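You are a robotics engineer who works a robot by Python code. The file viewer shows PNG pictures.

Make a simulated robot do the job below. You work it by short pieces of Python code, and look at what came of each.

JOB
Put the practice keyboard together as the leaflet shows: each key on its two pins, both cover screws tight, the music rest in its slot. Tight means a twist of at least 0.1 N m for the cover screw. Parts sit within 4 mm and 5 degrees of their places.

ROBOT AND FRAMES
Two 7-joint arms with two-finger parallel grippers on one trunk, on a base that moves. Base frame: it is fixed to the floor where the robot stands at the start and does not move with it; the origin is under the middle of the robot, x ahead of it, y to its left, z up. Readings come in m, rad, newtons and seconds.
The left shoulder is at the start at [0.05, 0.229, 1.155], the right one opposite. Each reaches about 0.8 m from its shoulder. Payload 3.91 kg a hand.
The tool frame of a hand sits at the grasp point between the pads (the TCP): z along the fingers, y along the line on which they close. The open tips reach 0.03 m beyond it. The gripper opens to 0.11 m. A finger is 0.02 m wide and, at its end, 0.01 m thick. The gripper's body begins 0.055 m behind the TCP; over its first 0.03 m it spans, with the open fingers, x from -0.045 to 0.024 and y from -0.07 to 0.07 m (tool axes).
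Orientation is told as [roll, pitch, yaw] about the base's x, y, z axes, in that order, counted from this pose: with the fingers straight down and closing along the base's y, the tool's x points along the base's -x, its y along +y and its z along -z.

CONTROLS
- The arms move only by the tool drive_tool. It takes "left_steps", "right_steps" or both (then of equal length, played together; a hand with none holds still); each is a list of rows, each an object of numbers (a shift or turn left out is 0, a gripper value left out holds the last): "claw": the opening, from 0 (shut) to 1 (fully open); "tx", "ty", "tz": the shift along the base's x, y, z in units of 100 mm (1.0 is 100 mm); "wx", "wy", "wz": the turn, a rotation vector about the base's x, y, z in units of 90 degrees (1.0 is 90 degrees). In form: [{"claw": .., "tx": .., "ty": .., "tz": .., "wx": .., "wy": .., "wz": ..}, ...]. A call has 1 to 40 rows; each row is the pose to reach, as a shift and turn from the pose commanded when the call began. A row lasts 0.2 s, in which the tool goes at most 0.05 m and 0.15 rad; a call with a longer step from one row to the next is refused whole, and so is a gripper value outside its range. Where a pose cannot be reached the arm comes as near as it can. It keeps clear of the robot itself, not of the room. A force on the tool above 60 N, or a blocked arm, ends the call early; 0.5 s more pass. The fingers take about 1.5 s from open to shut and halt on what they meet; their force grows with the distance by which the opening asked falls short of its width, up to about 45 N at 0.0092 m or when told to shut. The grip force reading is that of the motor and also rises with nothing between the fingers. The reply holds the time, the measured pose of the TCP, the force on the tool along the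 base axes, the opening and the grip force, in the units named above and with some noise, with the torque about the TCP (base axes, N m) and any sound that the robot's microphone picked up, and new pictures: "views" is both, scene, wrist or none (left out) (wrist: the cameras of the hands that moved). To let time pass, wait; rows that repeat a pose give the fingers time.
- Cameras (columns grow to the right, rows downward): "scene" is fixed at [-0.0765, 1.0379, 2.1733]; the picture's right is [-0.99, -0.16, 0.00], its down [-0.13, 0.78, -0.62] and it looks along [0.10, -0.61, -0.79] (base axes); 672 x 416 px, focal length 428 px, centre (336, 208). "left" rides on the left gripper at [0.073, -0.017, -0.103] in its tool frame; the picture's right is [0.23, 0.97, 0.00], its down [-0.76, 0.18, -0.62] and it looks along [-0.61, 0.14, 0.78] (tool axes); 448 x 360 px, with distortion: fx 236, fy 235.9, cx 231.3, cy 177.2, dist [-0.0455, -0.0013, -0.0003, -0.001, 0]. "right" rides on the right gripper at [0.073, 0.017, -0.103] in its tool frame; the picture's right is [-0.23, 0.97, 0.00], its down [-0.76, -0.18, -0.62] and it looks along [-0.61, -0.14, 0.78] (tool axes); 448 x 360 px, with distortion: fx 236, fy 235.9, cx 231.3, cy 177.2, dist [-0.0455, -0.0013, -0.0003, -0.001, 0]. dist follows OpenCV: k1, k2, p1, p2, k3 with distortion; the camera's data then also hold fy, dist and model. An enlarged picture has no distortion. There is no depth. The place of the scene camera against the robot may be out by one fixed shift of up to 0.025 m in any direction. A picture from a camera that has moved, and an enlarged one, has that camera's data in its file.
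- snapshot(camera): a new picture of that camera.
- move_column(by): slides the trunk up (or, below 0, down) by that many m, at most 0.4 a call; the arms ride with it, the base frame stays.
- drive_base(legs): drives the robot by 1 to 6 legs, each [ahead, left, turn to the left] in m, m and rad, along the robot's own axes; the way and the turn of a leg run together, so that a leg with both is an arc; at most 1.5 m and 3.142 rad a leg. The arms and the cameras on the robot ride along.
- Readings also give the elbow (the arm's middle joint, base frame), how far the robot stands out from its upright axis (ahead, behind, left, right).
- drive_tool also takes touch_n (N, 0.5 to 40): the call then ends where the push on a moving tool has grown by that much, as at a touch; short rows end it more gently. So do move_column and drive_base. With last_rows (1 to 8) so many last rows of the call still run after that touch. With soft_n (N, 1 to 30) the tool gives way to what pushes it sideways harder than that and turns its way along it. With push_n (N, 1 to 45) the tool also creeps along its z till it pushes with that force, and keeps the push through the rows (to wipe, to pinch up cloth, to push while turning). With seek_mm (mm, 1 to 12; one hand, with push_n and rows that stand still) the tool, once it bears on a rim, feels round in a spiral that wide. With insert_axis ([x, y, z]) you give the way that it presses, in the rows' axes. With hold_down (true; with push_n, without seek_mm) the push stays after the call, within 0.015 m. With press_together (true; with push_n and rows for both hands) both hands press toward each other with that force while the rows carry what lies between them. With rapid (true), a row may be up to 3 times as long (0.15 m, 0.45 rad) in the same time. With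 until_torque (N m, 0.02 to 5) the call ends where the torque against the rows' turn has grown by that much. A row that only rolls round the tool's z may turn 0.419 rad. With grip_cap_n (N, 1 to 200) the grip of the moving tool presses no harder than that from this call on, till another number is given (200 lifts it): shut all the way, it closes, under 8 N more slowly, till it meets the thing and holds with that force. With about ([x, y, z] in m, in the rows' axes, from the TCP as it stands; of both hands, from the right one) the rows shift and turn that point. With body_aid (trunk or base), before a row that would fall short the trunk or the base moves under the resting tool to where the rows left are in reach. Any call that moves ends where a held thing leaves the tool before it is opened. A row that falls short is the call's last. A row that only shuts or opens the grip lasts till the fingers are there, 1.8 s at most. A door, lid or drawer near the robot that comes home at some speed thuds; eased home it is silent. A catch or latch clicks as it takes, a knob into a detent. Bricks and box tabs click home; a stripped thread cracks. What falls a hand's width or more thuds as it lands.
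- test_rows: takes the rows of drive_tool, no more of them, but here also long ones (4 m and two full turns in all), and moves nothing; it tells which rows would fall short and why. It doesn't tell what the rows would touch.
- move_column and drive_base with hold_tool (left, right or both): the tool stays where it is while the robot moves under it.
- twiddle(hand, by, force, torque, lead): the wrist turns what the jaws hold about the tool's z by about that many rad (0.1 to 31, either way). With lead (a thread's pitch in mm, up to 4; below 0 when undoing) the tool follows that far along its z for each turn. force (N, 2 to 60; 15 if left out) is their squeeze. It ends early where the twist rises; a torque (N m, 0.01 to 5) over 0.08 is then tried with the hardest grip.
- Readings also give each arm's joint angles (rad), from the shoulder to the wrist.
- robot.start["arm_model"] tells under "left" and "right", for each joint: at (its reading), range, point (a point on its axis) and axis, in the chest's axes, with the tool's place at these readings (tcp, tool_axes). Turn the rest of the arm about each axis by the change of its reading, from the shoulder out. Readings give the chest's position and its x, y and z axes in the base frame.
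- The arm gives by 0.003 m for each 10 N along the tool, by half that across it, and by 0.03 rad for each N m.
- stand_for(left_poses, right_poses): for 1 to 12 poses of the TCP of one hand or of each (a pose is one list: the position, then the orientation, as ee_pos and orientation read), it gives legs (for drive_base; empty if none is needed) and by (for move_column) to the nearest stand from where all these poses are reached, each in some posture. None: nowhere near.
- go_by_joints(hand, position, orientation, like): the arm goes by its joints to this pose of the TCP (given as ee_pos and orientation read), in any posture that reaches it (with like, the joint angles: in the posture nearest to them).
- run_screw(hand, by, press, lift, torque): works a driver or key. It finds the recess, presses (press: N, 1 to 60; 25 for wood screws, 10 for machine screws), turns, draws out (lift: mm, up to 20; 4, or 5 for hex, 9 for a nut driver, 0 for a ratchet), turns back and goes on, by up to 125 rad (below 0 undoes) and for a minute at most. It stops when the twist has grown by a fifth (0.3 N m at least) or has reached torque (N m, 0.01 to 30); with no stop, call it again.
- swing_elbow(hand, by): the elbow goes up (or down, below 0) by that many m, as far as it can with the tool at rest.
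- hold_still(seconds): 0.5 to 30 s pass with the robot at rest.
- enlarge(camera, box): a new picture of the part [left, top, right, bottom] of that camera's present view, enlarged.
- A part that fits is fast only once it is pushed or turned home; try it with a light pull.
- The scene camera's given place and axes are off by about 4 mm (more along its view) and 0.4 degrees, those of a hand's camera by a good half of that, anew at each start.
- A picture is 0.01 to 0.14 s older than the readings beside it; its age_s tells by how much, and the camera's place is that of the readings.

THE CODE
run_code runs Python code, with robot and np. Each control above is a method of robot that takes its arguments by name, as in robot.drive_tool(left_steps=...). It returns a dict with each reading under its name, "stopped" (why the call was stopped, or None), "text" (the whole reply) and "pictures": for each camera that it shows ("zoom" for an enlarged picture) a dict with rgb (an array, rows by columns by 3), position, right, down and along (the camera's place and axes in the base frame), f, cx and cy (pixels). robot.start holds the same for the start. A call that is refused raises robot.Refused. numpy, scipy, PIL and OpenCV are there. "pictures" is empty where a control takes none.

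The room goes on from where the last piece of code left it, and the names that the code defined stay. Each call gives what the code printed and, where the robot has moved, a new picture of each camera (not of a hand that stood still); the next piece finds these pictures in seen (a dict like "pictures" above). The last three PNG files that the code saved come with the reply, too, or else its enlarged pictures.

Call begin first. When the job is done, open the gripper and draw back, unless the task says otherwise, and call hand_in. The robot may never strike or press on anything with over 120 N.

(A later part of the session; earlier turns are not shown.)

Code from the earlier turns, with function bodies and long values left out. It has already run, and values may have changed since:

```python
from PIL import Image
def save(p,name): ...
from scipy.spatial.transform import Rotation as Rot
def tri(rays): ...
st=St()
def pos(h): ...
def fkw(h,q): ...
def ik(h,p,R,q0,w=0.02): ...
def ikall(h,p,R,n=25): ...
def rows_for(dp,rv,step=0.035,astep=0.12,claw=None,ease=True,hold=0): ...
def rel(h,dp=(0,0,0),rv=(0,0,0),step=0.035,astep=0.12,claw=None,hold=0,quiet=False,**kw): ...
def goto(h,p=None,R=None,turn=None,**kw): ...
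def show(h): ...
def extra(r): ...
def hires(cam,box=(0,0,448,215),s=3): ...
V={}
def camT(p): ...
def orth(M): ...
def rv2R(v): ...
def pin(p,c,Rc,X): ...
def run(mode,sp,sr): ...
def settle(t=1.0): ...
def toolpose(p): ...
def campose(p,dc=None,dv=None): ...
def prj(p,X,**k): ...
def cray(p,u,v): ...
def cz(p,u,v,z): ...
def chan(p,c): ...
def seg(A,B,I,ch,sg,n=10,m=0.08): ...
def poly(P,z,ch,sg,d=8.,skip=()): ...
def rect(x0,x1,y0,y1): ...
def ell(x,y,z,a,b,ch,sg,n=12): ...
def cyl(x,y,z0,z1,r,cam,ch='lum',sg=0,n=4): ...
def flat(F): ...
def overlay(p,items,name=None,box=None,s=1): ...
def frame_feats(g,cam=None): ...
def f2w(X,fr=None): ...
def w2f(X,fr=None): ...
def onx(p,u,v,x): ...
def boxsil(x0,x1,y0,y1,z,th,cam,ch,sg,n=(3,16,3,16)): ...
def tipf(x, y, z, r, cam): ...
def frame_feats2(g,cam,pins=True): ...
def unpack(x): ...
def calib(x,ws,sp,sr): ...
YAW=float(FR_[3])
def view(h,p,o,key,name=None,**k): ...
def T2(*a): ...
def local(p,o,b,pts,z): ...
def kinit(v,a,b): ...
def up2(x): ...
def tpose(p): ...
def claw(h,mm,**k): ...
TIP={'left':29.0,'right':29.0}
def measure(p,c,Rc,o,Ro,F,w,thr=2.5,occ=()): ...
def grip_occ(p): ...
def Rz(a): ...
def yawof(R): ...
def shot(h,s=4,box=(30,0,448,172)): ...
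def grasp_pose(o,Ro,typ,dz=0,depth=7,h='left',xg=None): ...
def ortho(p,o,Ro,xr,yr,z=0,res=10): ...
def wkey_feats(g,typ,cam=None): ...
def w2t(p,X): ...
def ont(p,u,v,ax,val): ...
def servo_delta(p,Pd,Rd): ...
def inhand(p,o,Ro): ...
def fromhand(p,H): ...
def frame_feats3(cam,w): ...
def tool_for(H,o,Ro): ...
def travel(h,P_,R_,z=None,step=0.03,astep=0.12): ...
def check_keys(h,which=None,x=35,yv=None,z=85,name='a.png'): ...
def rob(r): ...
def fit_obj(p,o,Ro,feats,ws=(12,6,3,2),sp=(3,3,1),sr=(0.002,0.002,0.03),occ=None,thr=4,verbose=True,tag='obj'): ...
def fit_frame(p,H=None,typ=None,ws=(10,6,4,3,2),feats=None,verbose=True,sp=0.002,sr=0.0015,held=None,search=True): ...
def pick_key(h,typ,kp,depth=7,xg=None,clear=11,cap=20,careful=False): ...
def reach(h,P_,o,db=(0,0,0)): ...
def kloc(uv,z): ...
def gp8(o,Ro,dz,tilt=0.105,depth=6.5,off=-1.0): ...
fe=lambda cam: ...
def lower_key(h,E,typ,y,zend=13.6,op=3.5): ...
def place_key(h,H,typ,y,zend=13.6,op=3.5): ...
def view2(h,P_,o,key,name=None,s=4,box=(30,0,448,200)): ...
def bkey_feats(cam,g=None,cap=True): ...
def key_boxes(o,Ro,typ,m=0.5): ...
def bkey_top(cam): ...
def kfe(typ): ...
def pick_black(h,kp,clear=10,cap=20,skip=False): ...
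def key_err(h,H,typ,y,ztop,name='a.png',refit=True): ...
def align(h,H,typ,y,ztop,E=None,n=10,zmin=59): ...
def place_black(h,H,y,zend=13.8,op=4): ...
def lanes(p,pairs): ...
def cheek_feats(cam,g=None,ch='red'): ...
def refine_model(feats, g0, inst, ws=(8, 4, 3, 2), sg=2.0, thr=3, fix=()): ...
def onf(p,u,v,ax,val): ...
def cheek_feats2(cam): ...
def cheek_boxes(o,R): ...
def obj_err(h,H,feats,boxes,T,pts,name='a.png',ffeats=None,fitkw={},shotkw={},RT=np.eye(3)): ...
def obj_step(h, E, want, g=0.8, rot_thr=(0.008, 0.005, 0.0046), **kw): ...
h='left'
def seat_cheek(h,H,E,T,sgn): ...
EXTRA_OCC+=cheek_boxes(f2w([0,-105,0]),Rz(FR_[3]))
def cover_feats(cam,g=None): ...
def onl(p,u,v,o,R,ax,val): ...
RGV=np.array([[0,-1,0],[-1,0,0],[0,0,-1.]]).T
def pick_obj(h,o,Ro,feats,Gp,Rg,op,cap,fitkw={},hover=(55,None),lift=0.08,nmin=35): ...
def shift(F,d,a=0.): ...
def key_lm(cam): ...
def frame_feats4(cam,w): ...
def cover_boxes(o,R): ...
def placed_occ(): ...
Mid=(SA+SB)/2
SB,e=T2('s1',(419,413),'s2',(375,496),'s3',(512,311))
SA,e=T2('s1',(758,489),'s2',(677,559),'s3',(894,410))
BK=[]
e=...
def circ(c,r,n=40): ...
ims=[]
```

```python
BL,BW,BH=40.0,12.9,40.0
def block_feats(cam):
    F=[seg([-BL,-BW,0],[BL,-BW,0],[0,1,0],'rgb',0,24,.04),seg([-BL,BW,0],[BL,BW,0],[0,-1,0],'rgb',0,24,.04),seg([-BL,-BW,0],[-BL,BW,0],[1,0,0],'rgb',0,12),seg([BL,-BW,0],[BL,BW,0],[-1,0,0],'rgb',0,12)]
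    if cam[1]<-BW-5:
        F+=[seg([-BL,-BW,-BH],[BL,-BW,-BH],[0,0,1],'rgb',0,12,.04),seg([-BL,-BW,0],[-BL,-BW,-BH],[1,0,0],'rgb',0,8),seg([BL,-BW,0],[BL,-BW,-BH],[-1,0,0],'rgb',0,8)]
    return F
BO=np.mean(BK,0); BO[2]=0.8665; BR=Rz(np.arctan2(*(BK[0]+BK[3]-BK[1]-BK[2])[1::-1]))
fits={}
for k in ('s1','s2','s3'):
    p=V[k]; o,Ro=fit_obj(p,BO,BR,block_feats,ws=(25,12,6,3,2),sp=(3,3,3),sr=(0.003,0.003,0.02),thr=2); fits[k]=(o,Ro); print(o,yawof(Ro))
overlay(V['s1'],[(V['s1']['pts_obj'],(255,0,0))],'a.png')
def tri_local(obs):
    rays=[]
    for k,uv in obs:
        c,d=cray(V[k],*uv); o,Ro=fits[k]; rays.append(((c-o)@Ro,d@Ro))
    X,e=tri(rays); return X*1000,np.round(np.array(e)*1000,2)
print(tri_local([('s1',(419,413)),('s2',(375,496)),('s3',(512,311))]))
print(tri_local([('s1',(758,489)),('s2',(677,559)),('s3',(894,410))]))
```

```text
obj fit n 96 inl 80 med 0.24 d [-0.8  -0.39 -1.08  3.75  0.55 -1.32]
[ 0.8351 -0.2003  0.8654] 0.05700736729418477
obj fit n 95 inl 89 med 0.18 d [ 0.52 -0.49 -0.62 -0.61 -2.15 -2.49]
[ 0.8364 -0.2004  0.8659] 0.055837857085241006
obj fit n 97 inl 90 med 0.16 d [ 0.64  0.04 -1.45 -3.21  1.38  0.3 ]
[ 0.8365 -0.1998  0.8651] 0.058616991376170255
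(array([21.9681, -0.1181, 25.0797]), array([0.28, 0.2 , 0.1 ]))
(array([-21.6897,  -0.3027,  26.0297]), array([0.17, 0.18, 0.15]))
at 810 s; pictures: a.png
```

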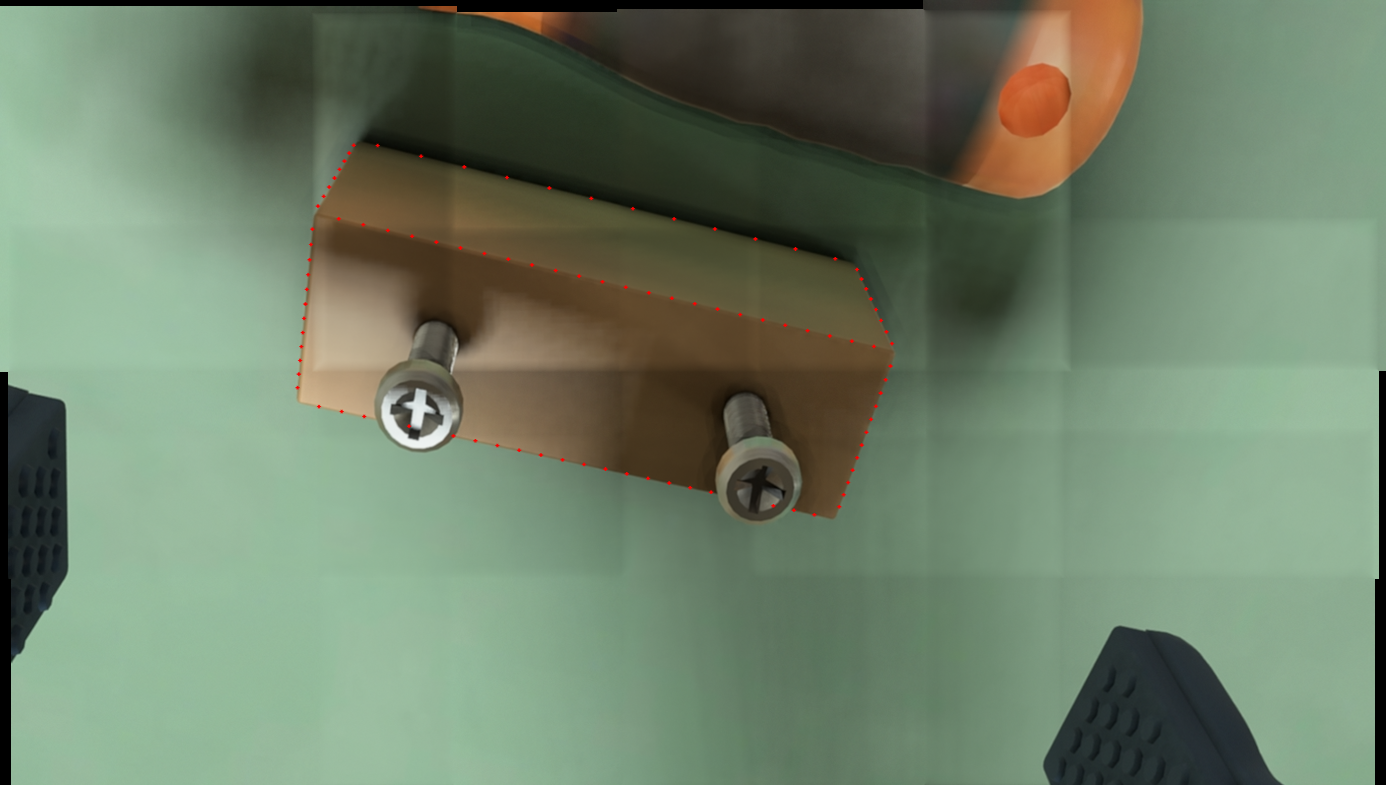

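```python
def blk_go(sx,ztip,**k):
    global BO,BR
    p=shot(h,s=5,box=(110,20,380,175)); BO,BR=fit_obj(p,BO,Rz(yawof(BR)),block_feats,ws=(20,12,6,3,2),sp=(3,3,2),sr=(0.003,0.003,0.02),thr=2)
    Rt=Rz(yawof(BR))@RGV
    dp,rv=servo_delta(p,BO+BR@np.array([sx,0,ztip+TIP[h]])/1000,Rt); print('dp',dp*1000,'rv',rv*1000)
    return p,dp,rv
claw(h,24,grip_cap_n=20)
BO=np.array([0.836,-0.2002,0.8655])
goto(h,BO+BR@np.array([-22,0,25+29+15])/1000,Rz(yawof(BR))@RGV,step=0.015)
p,dp,rv=blk_go(-22,28); rel(h,dp,rv,step=0.004,touch_n=3)
p,dp,rv=blk_go(-22,18.3); overlay(p,[(p['pts_obj'],(255,0,0))],'a.png')
```

```text
obj fit n 89 inl 75 med 0.29 d [ 0.15 -1.21 -0.16  2.02 -2.62 -0.84]
dp [  0.4263  -1.2358 -12.1455] rv [-1.4172 -1.138  -4.6251]
obj fit n 78 inl 61 med 0.3 d [ 0.01  0.93 -0.35  3.22 -2.85  0.76]
dp [-0.1309 -0.1182 -9.2106] rv [-2.423  -3.0035  3.3676]
at 818 s; pictures: scene, left, a.png
```

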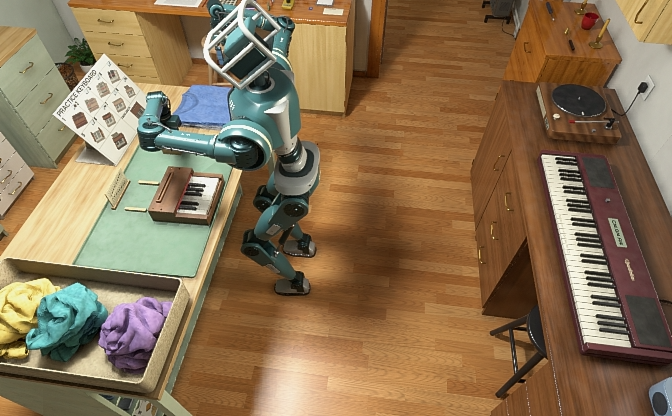

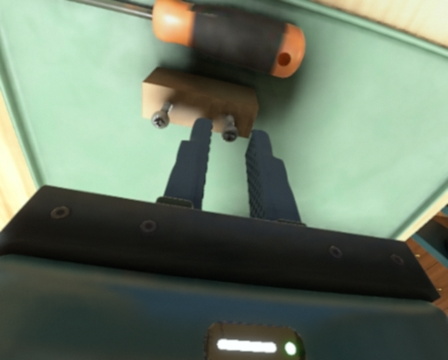

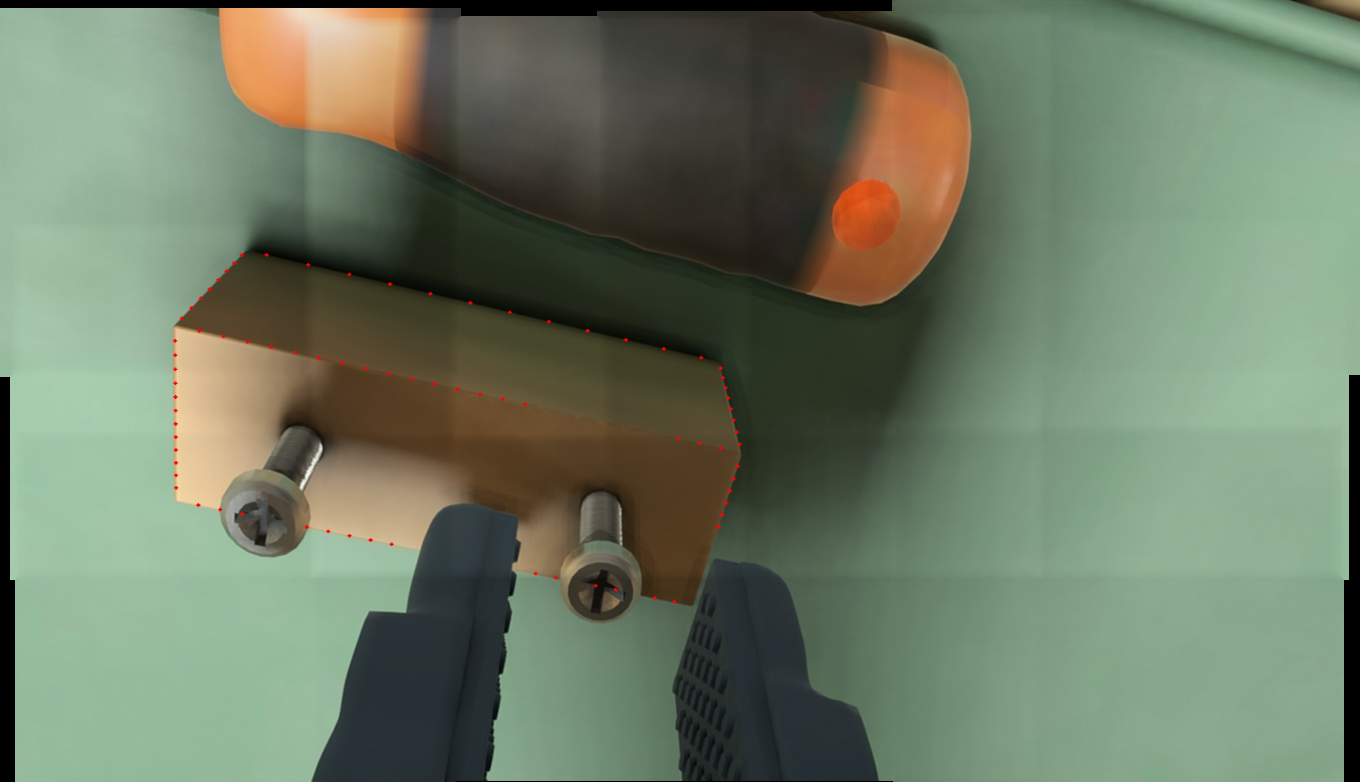

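```python
rel(h,dp,rv*0,step=0.003,touch_n=3)
p,dp,rv=blk_go(-22,18.3)
claw(h,0,grip_cap_n=20); show(h)
p,dp,rv=blk_go(-22,18.3); V['sA_grip']=p
HS=inhand(p,BO+BR@np.array([-22,0,25.3])/1000,BR); print(HS[0]*1000,Rot.from_matrix(HS[1]@RGV).as_rotvec()*1000)
overlay(p,[(p['pts_obj'],(255,0,0))],'a.png')
```

```text
obj fit n 70 inl 53 med 0.26 d [ 0.62  0.78  0.12  0.8  -2.21 -0.74]
dp [ 0.7459 -0.0514 -0.1261] rv [-3.2751 -2.6526  2.4359]
left pos [0.8141, -0.2024, 0.9129] ori [0.003, -0.002, 1.625] F [-1.4, 0.2, 0.6] M [0.02, -0.02, -0.02] open 0.0099 grip 26.3 q [1.635, 0.026, -1.841, 1.312, -1.435, 1.33, -0.305]
obj fit n 70 inl 60 med 0.31 d [-0.01 -0.05 -0.04  3.82 -2.83  1.  ]
dp [ 0.6531 -0.3733 -0.2728] rv [-2.3464 -0.987   3.4156]
[ 0.3777 -0.7126 22.2711] [ 3.6759 -1.4281 -3.426 ]
at 821 s; pictures: scene, left, a.png
```

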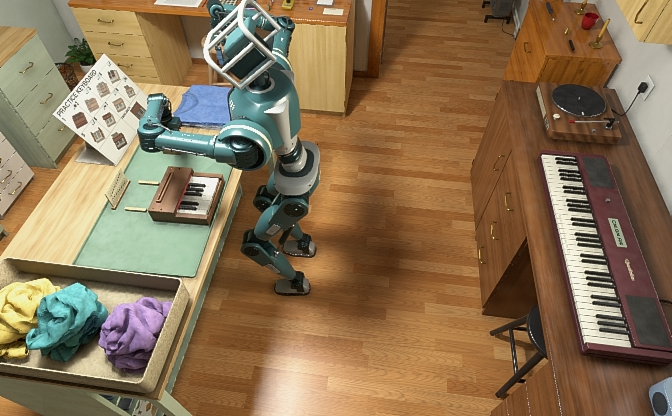

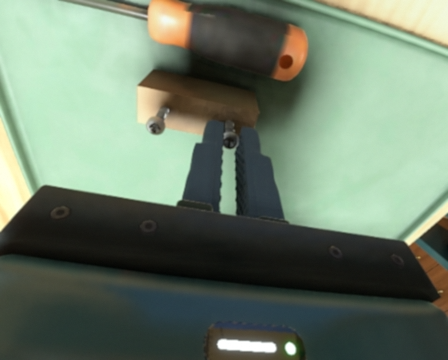

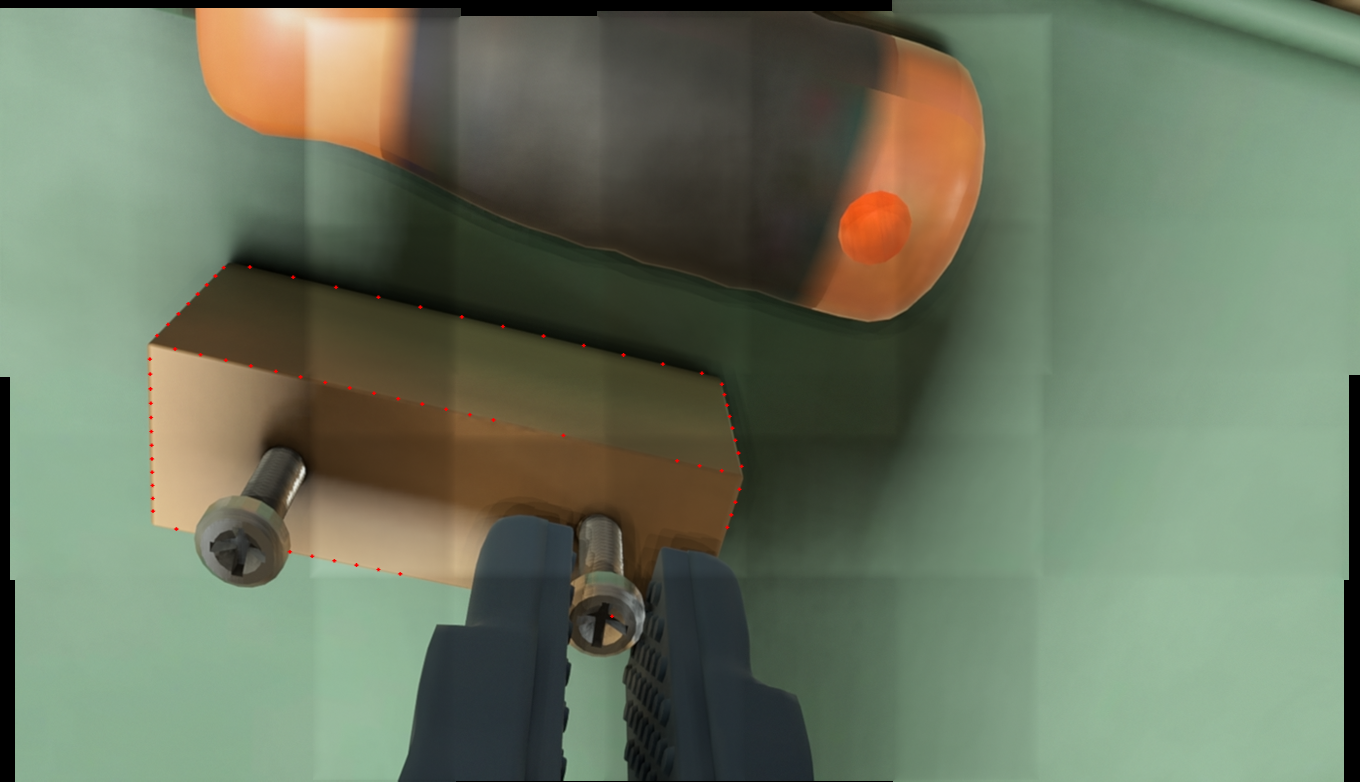

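```python
B0=BO.copy()
r=rel(h,[0.0004,0,0.015],step=0.002,touch_n=4); show(h)
p,dp,rv=blk_go(-22,18.3+15); print(BO-B0); save(p,'a.png')
if not r['stopped'] and abs(BO[2]-B0[2])<0.002:
    r=rel(h,[dp[0],dp[1],0.015],step=0.002,touch_n=4); show(h)
    p,dp,rv=blk_go(-22,18.3+30); print(BO-B0); save(p,'b.png')
```

```text
left pos [0.8148, -0.2024, 0.9279] ori [0.004, -0.002, 1.625] F [0.5, 0.2, 0.8] M [0.01, -0.01, 0.01] open 0.0098 grip 25.2 q [1.658, 0.028, -1.824, 1.312, -1.415, 1.354, -0.311]
obj fit n 79 inl 63 med 0.36 d [-0.24 -1.05  0.14  1.41 -2.79 -0.71]
dp [-0.4558  0.1933 -0.249 ] rv [-1.0012 -1.537   3.3096]
[-0.0002 -0.0011  0.0001]
left pos [0.8145, -0.2022, 0.9419] ori [0.003, 0.0, 1.625] F [0.0, -0.5, 0.5] M [-0.04, -0.02, 0.0] open 0.0098 grip 25.1 q [1.684, 0.035, -1.806, 1.325, -1.401, 1.377, -0.305]
obj fit n 88 inl 75 med 0.25 d [ 0.21 -0.29 -0.12  1.66 -1.76 -0.32]
dp [ 0.4845 -0.276  -0.5178] rv [-0.5821 -1.5405  3.3951]
[ 0.0001 -0.0013  0.    ]
at 827 s; pictures: scene, left, a.png, b.png
```

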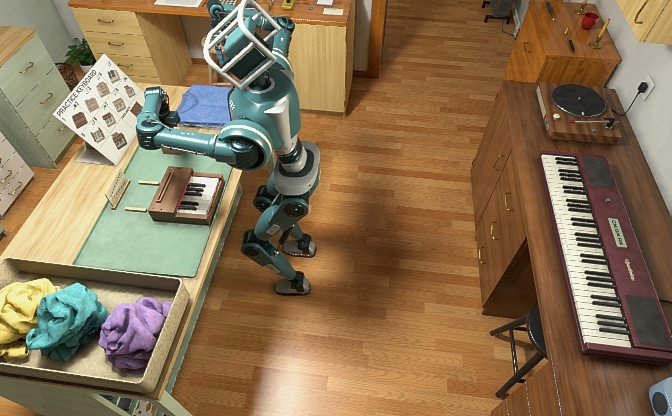

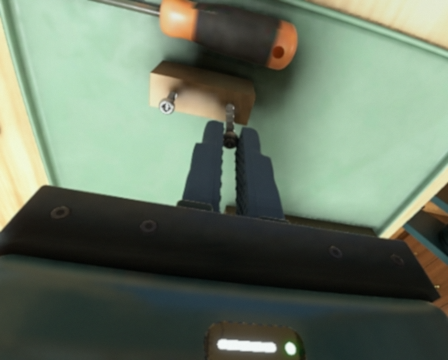

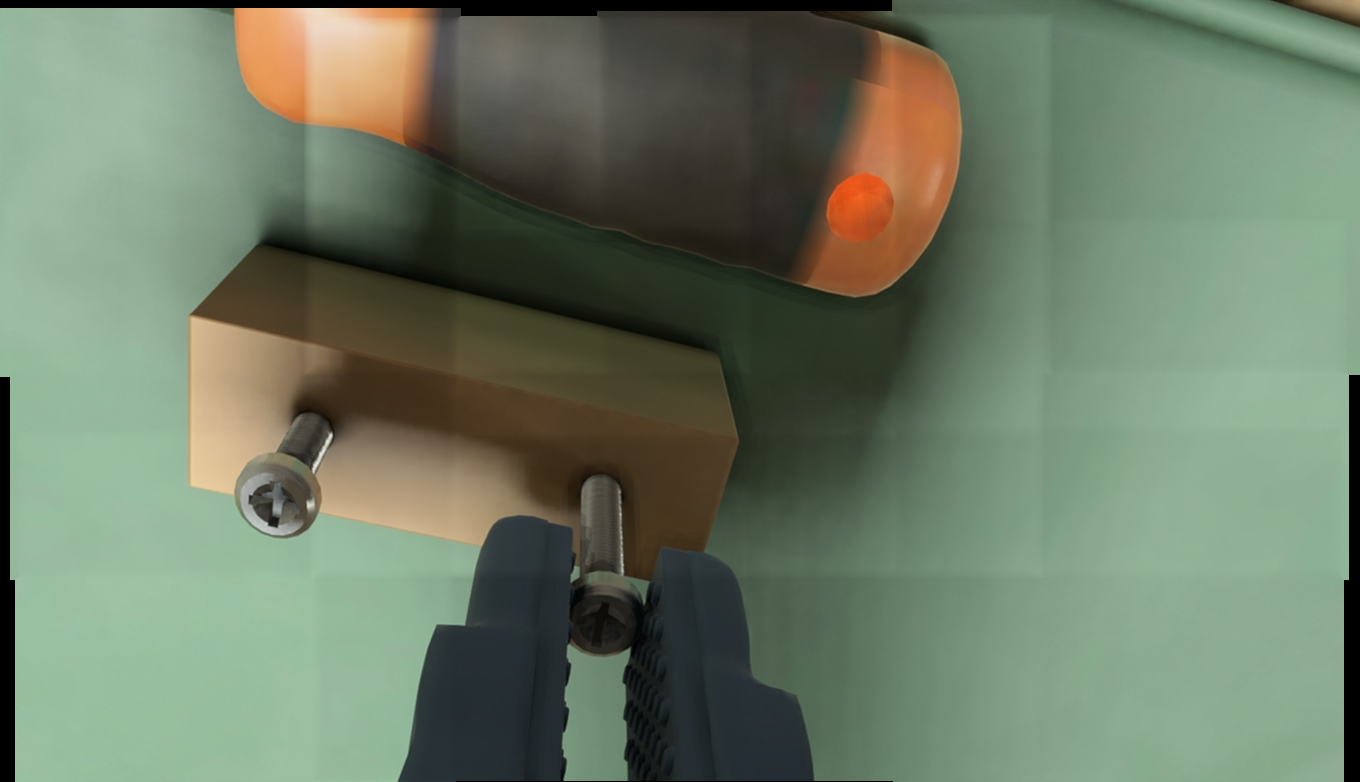

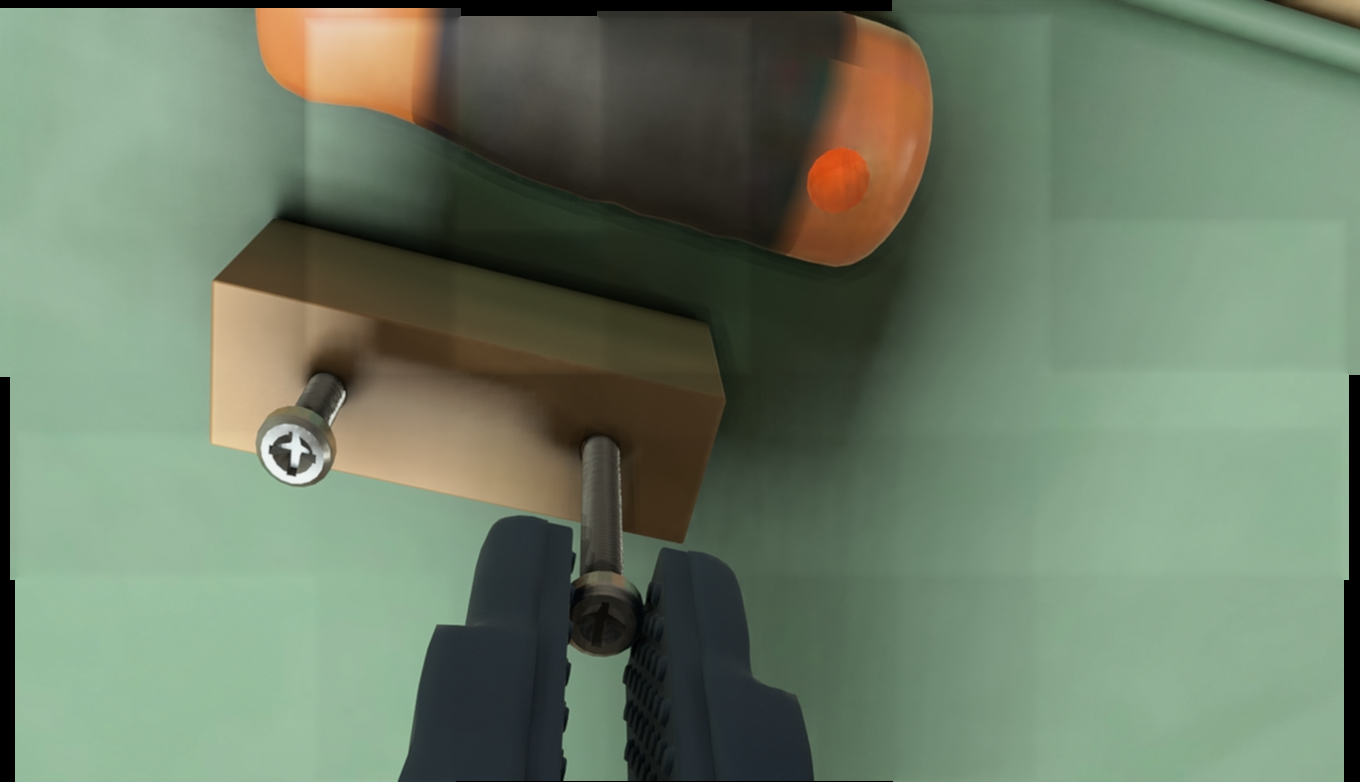

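```python
r=rel(h,[0,0,0.022],step=0.002,touch_n=4); show(h)
p,dp,rv=blk_go(-22,18.3+52); print(BO-B0); save(p,'a.png'); V['sA_out']=p
```

```text
left pos [0.8149, -0.203, 0.9643] ori [0.003, 0.0, 1.625] F [0.1, -0.1, 0.2] M [0.02, 0.02, 0.01] open 0.0098 grip 26.2 q [1.717, 0.04, -1.78, 1.328, -1.377, 1.412, -0.309]
obj fit n 96 inl 72 med 0.24 d [-0.53  1.5  -0.35 -0.82 -1.35  0.36]
dp [ 0.3429  0.2027 -0.4632] rv [-0.5705 -2.0114  3.2075]
[-0.0006  0.0001 -0.0003]
at 830 s; pictures: scene, left, a.png
```

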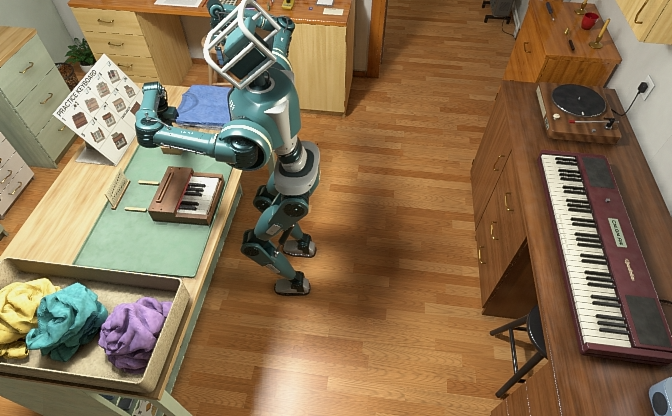

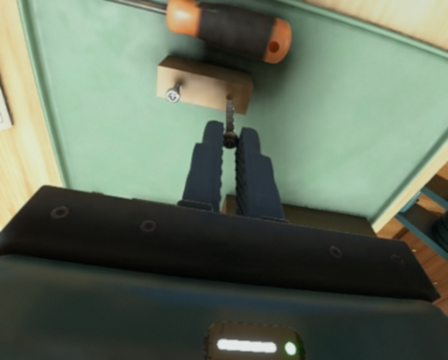

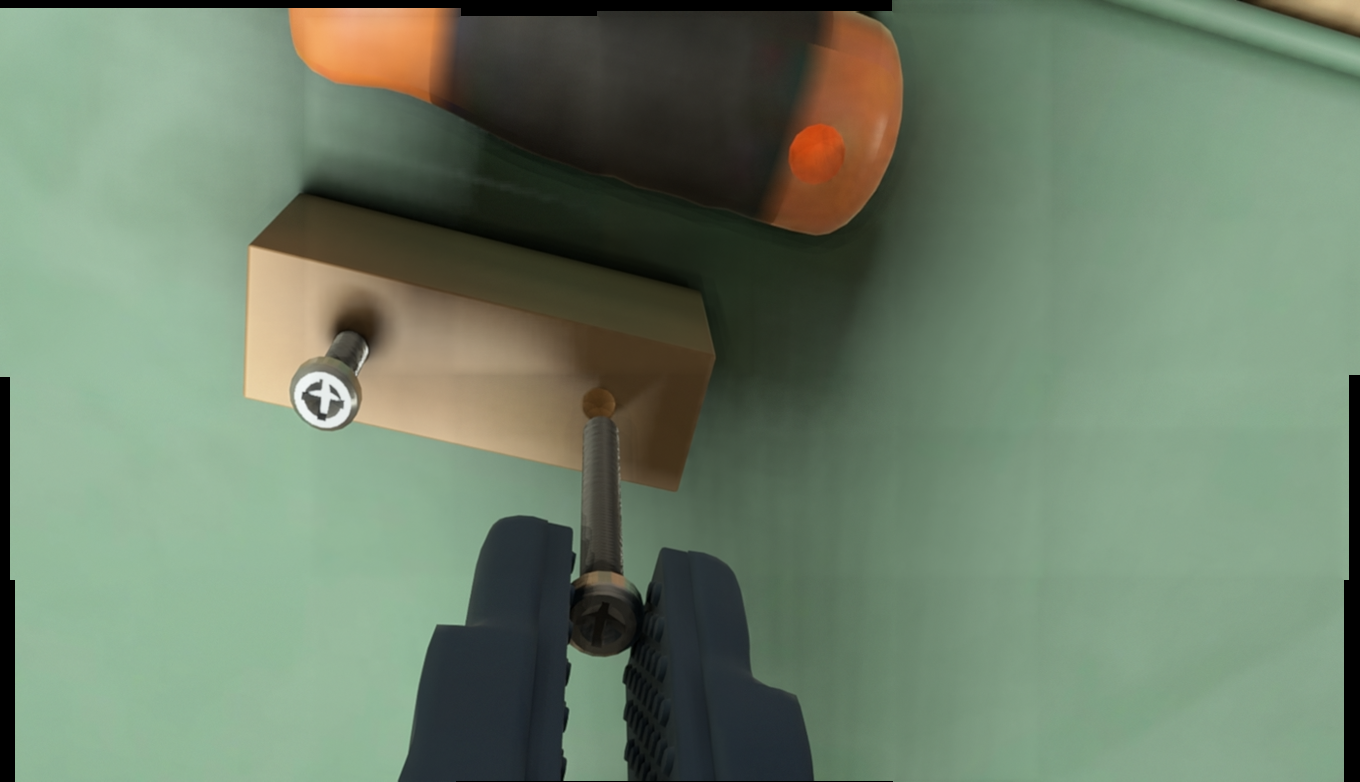

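```python
p=V['sA_out']
print('hole in tool',inhand(p,BO+BR@np.array([-22,0,0])/1000,BR)[0]*1000, prj(p,[BO+BR@np.array([-22,0,0])/1000]))
print('head on z=22.3',ont(p,603,626,2,22.3))
for z in (80,83,86,89): print(z,ont(p,599.7,417,2,z))
def t2w(p,X):
    tp,tR=tpose(p); return tp+np.atleast_2d(X)/1000@tR.T
def tcirc(c,r,n=24):
    t=np.linspace(0,2*np.pi,n,endpoint=False); return np.array(c)+np.c_[r*np.cos(t),r*np.sin(t),0*t]
overlay(p,[(prj(p,t2w(p,tcirc([0.4,-0.5,22.3],4.1))),(255,0,0)),(prj(p,t2w(p,tcirc([0.3,-0.5,86.3],2.9))),(0,255,0)),(prj(p,t2w(p,tcirc([0.4,-0.5,26.3],5.1))),(0,0,255)),(prj(p,circ(BO+BR@np.array([-22,0,0])/1000,0.0033)),(255,255,0))],'a.png',box=(520,360,690,680),s=3)
```

```text
hole in tool [-0.0342 -0.6852 99.762 ] [[598.886  404.0453]]
head on z=22.3 [-0.0648  0.2761 22.3   ]
80 [ 4.9169 -1.5778 80.    ]
83 [ 3.8212 -1.3403 83.    ]
86 [ 2.7254 -1.1029 86.    ]
89 [ 1.6297 -0.8655 89.    ]
at 830 s; pictures: a.png
```

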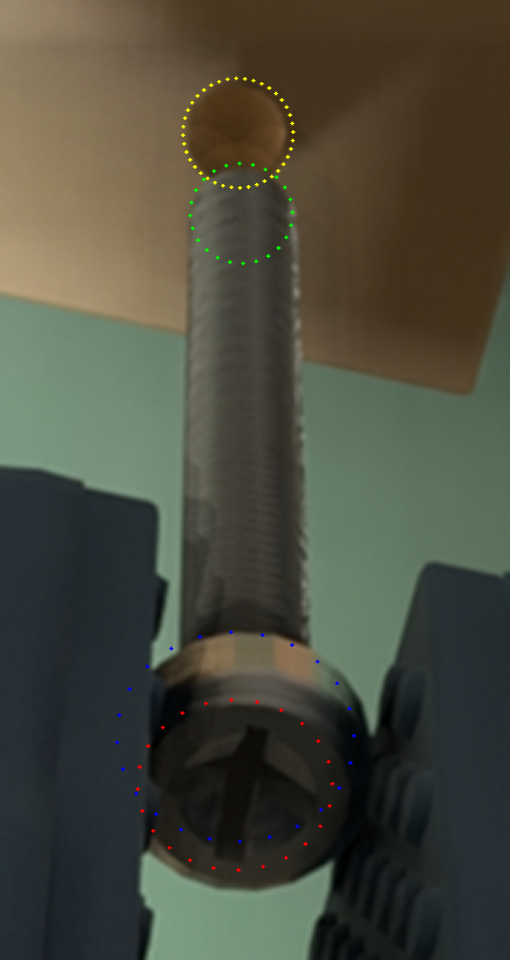

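```python
STIP=np.array([0.0,-0.45,86.3])
CO,CR=f2w([59.5,0.1,55]),Rz(YAW)
def cov_feats2(cam):
    F=cover_feats(cam)
    # cheek front tops and their edges help the fit
    for s in (1,-1): F+=shift(cheek_feats2(cam+[59.5,0.1,55]-[0,105*s,0]),[0.15-59.5,105*s-0.1,-55])
    return F
def cov_occ(p,screw=True):
    tp,tR=tpose(p); occ=grip_occ(p)+[(CO,CR,(-49,-114.3,-8.5),(49,114.3,-0.6))]+EXTRA_OCC
    if screw: occ.append((tp,tR,(-4,-4.5,20),(4,4,STIP[2]+0.5)))
    return occ
def hole_err(side,screw=True,name='a.png',feats=None):
    global CO,CR
    p=shot(h,s=5,box=(110,20,380,175))
    o,Ro=fit_obj(p,f2w([59.5,0.1,55]),Rz(YAW),feats or cover_feats,ws=(25,14,7,4,2),sp=(2,2,1.0),sr=(0.004,0.004,0.006),thr=2,occ=cov_occ(p,screw))
    p['cov']=(o,Ro); Hw=o+Ro@np.array([0,105*side,0])/1000; tp,tR=tpose(p)
    tip=t2w(p,STIP)[0]; e=(tip-Hw)@Ro*1000; tilt=Rot.from_matrix(Ro.T@tR@RGV.T).as_rotvec()
    print('tip-hole',e.round(2),'tcp-hole',((tp-Hw)@Ro*1000).round(2),'tilt',(tilt*1000).round(1),'F',st.r[h+'_ft_force'])
    if name: overlay(p,[(p['pts_obj'],(255,0,0))]+([(prj(p,t2w(p,tcirc(STIP,2.9,12))),(0,255,0))] if screw else []),name)
    return p,e,tilt
rel(h,[0,0,1.005-pos(h)[2]],step=0.012)
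Hw=f2w([59.5,-105,55])
goto(h,[Hw[0],Hw[1],1.005],Rz(YAW)@RGV,step=0.02)
goto(h,Hw+[0,0,0.0863+0.008],Rz(YAW)@RGV,step=0.005)
p,e,tilt=hole_err(-1)
```

```text
obj fit n 64 inl 49 med 0.14 d [-0.4  -0.58  1.69 -0.6  -2.22 -0.86]
tip-hole [-0.67  0.72  7.89] tcp-hole [-0.95  0.66 94.19] tilt [0.6 1.9 5.3] F [-0.4, -0.3, 0.3]
at 835 s; pictures: scene, left, a.png
```

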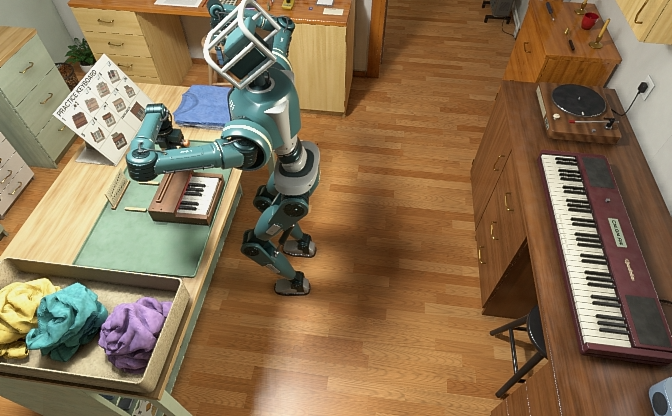

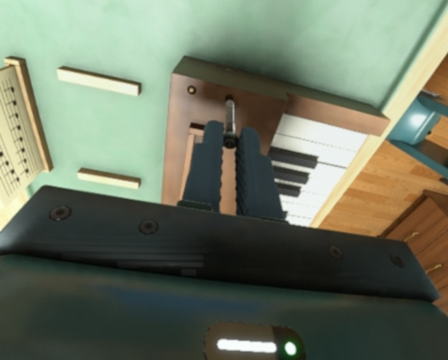

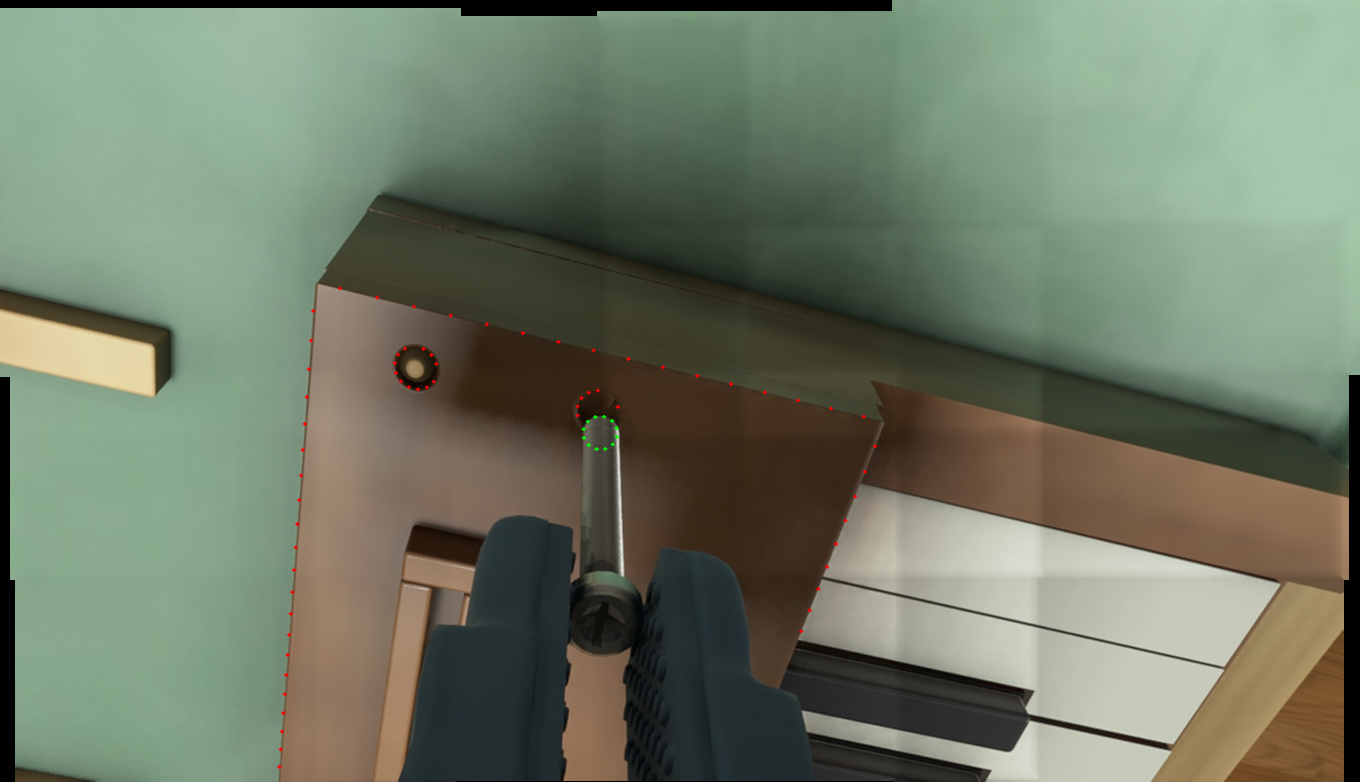

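```python
def hstep(e,z,g=0.8,off=(0.2,0),**k):
    d=np.array([off[0],off[1],z])-e; d[:2]*=g
    return rel(h,Rz(YAW)@d/1000,step=k.pop('step',0.001),touch_n=k.pop('touch_n',2.5),**k)
for z in (2.5,-3,-14):
    r=hstep(e,z); p,e,tilt=hole_err(-1)
    if r['stopped']: break
```

```text
obj fit n 58 inl 42 med 0.12 d [-1.01 -1.73  0.24  0.08 -1.87  1.53]
tip-hole [-0.54  0.61  2.01] tcp-hole [-0.89  0.72 88.31] tilt [-1.3  1.2  4.8] F [-0.3, 0.6, 0.2]
obj fit n 57 inl 42 med 0.13 d [ 0.53 -1.08  0.86  0.34 -2.25 -0.94]
tip-hole [ 0.04  0.48 -3.4 ] tcp-hole [-0.37  0.49 82.9 ] tilt [-0.1  0.5  5. ] F [-0.1, 0.4, -0.3]
obj fit n 52 inl 45 med 0.11 d [-0.3   0.24  0.84 -0.09 -1.58  0.52]
tip-hole [  0.5   -0.06 -13.68] tcp-hole [ 0.12  0.   72.62] tilt [-0.7  0.8  4.8] F [0.6, -0.6, -0.2]
at 842 s; pictures: scene, left, a.png
```

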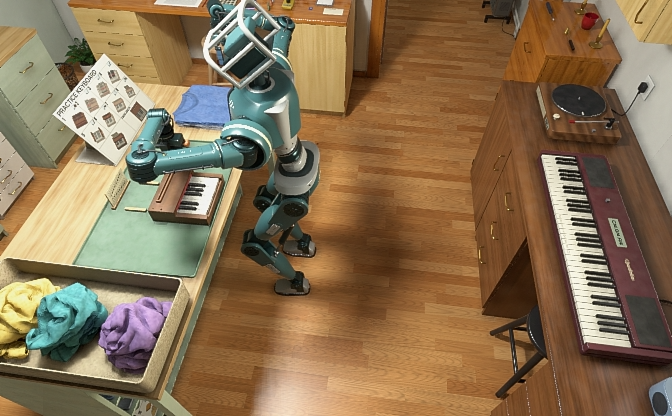

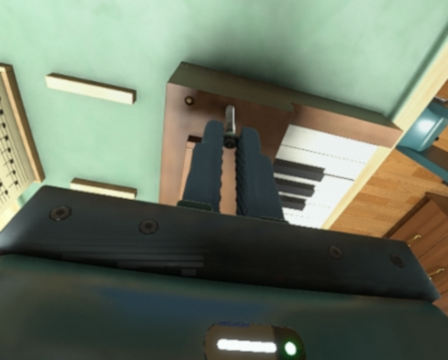

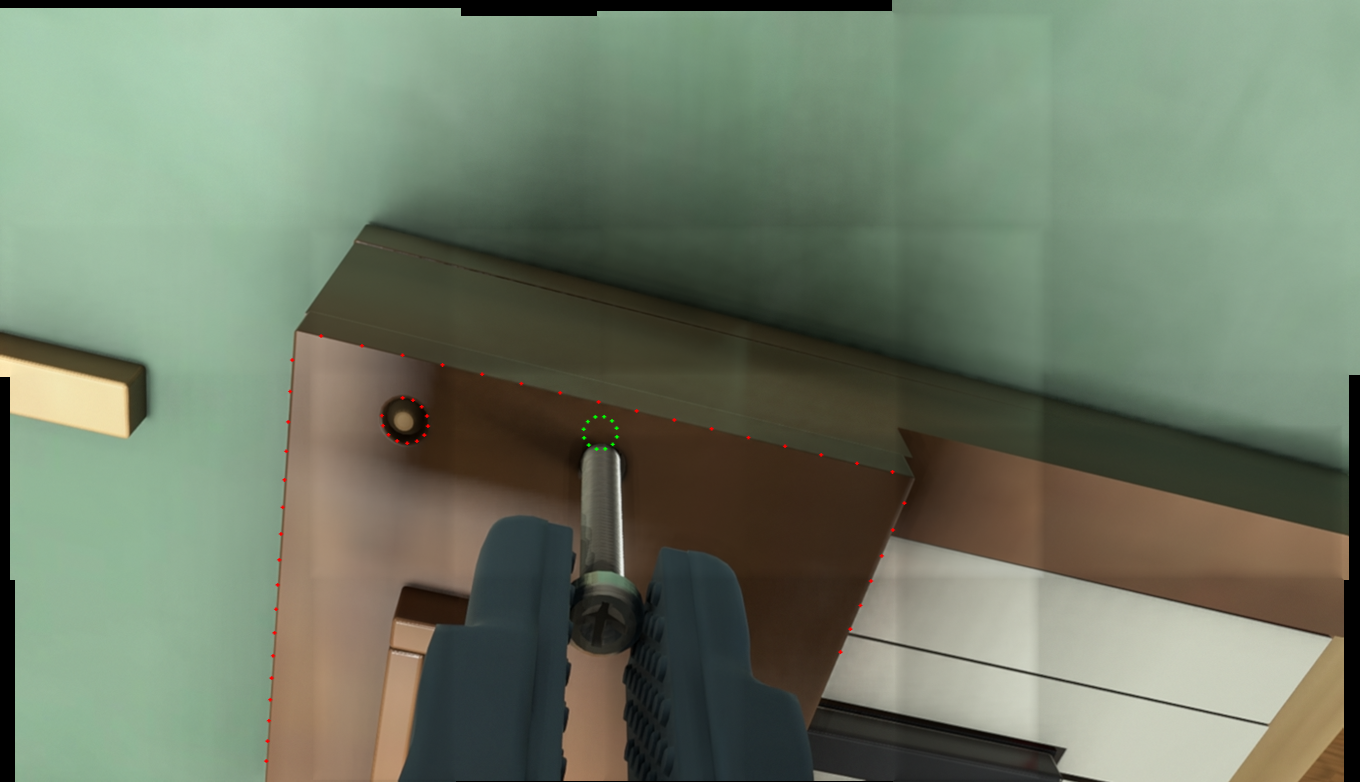

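```python
for z,s_ in ((-32,0.002),(-49,0.002),(-56.5,0.0007)):
    r=hstep(e,z,off=(0.5,0),step=s_); p,e,tilt=hole_err(-1)
    if r['stopped']: break
show(h)
```

```text
obj fit n 50 inl 45 med 0.14 d [-0.36 -0.52  1.05  0.38 -2.59  0.53]
tip-hole [  0.62  -0.5  -32.04] tcp-hole [ 0.14 -0.44 54.26] tilt [-0.7 -0.3  4.7] F [0.2, 1.2, -0.2]
obj fit n 50 inl 46 med 0.28 d [-0.87 -1.14  1.02 -0.3  -1.87  1.05]
tip-hole [  0.51   0.6  -48.42] tcp-hole [ 0.09  0.54 37.88] tilt [0.7 0.3 4.4] F [1.0, -0.6, -0.1]
STOPPED stopped in row 12 (left hand): the force on the tool changed by as much as was asked; the commanded pose now lies on the row's line, as far along as the tool got
obj fit n 43 inl 34 med 0.2 d [-0.93 -0.36  1.05 -0.19 -0.07  0.64]
tip-hole [  1.03   0.43 -56.48] tcp-hole [ 0.57  0.34 29.82] tilt [ 1.  -0.2  5.7] F [0.4, -0.4, 0.0]
left pos [0.729, -0.0537, 0.9248] ori [-0.003, 0.0, 1.634] F [0.4, -0.4, 0.0] M [0.01, -0.03, 0.0] open 0.0098 grip 25.3 q [1.716, 0.578, -1.878, 1.991, -1.553, 1.314, -0.162]
at 852 s; pictures: scene, left, a.png
```

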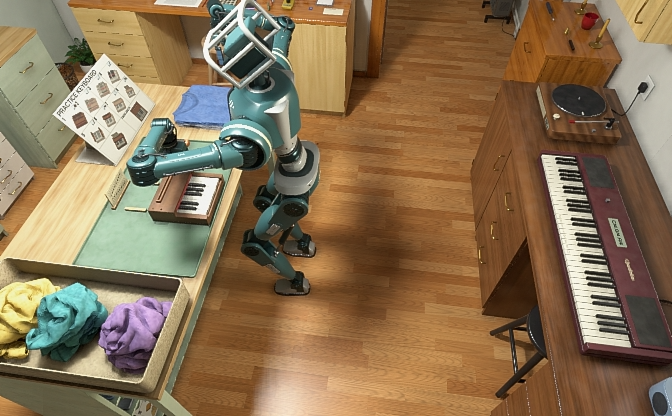

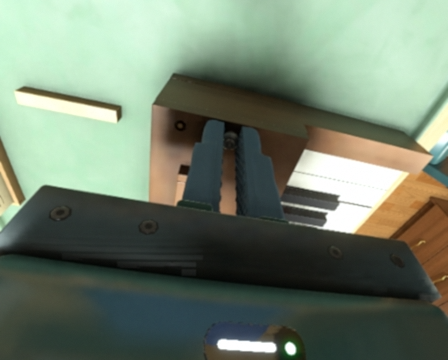

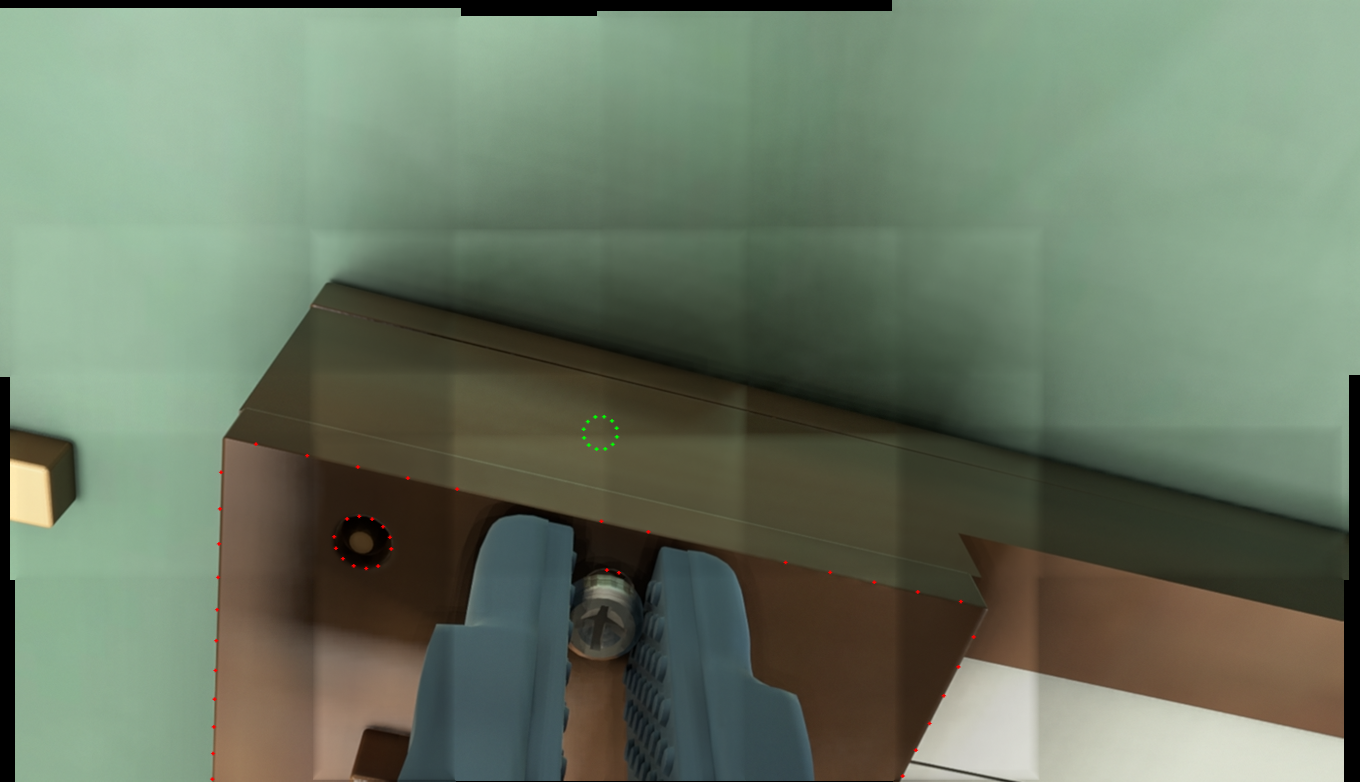

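```python
claw(h,19,grip_cap_n=20); show(h)
r=hstep(e,-86.3+29+3.8,off=(0.6,0),g=0.8,touch_n=5)
p,e,tilt=hole_err(-1,screw=False,name=None)
def head_view(p,side,hz,name='a.png',s=4):
    o,Ro=p['cov']; C=lambda z,r:prj(p,o+tcirc([0.3,105*side,z],r,20)@Ro.T/1000)
    u,v=prj(p,[o+Ro@np.array([0,105*side,3])/1000])[0]
    a=overlay(p,[(C(hz,4.1),(255,0,0)),(C(hz-4,5.1),(0,255,0))],box=(u-110,v-90,u+110,v+90),s=s); b=overlay(p,[],box=(u-110,v-90,u+110,v+90),s=s)
    im=np.hstack([a,(255*(b/255.)**0.7).astype(np.uint8)])
    if name: Image.fromarray(im).save(name)
    return im
head_view(p,-1,8.5);
```

```text
left pos [0.729, -0.0541, 0.9248] ori [-0.003, 0.0, 1.634] F [0.5, 0.3, -0.3] M [0.01, -0.01, 0.01] open 0.0188 grip 0.0 q [1.716, 0.576, -1.878, 1.991, -1.553, 1.314, -0.162]
obj fit n 39 inl 34 med 0.2 d [-1.35 -0.49  1.18 -0.3  -0.04 -2.21]
tip-hole [  0.45   0.02 -53.86] tcp-hole [ 0.05 -0.13 32.44] tilt [1.7 0.6 5.7] F [-0.2, 0.1, 0.4]
at 854 s; pictures: scene, left, a.png
```

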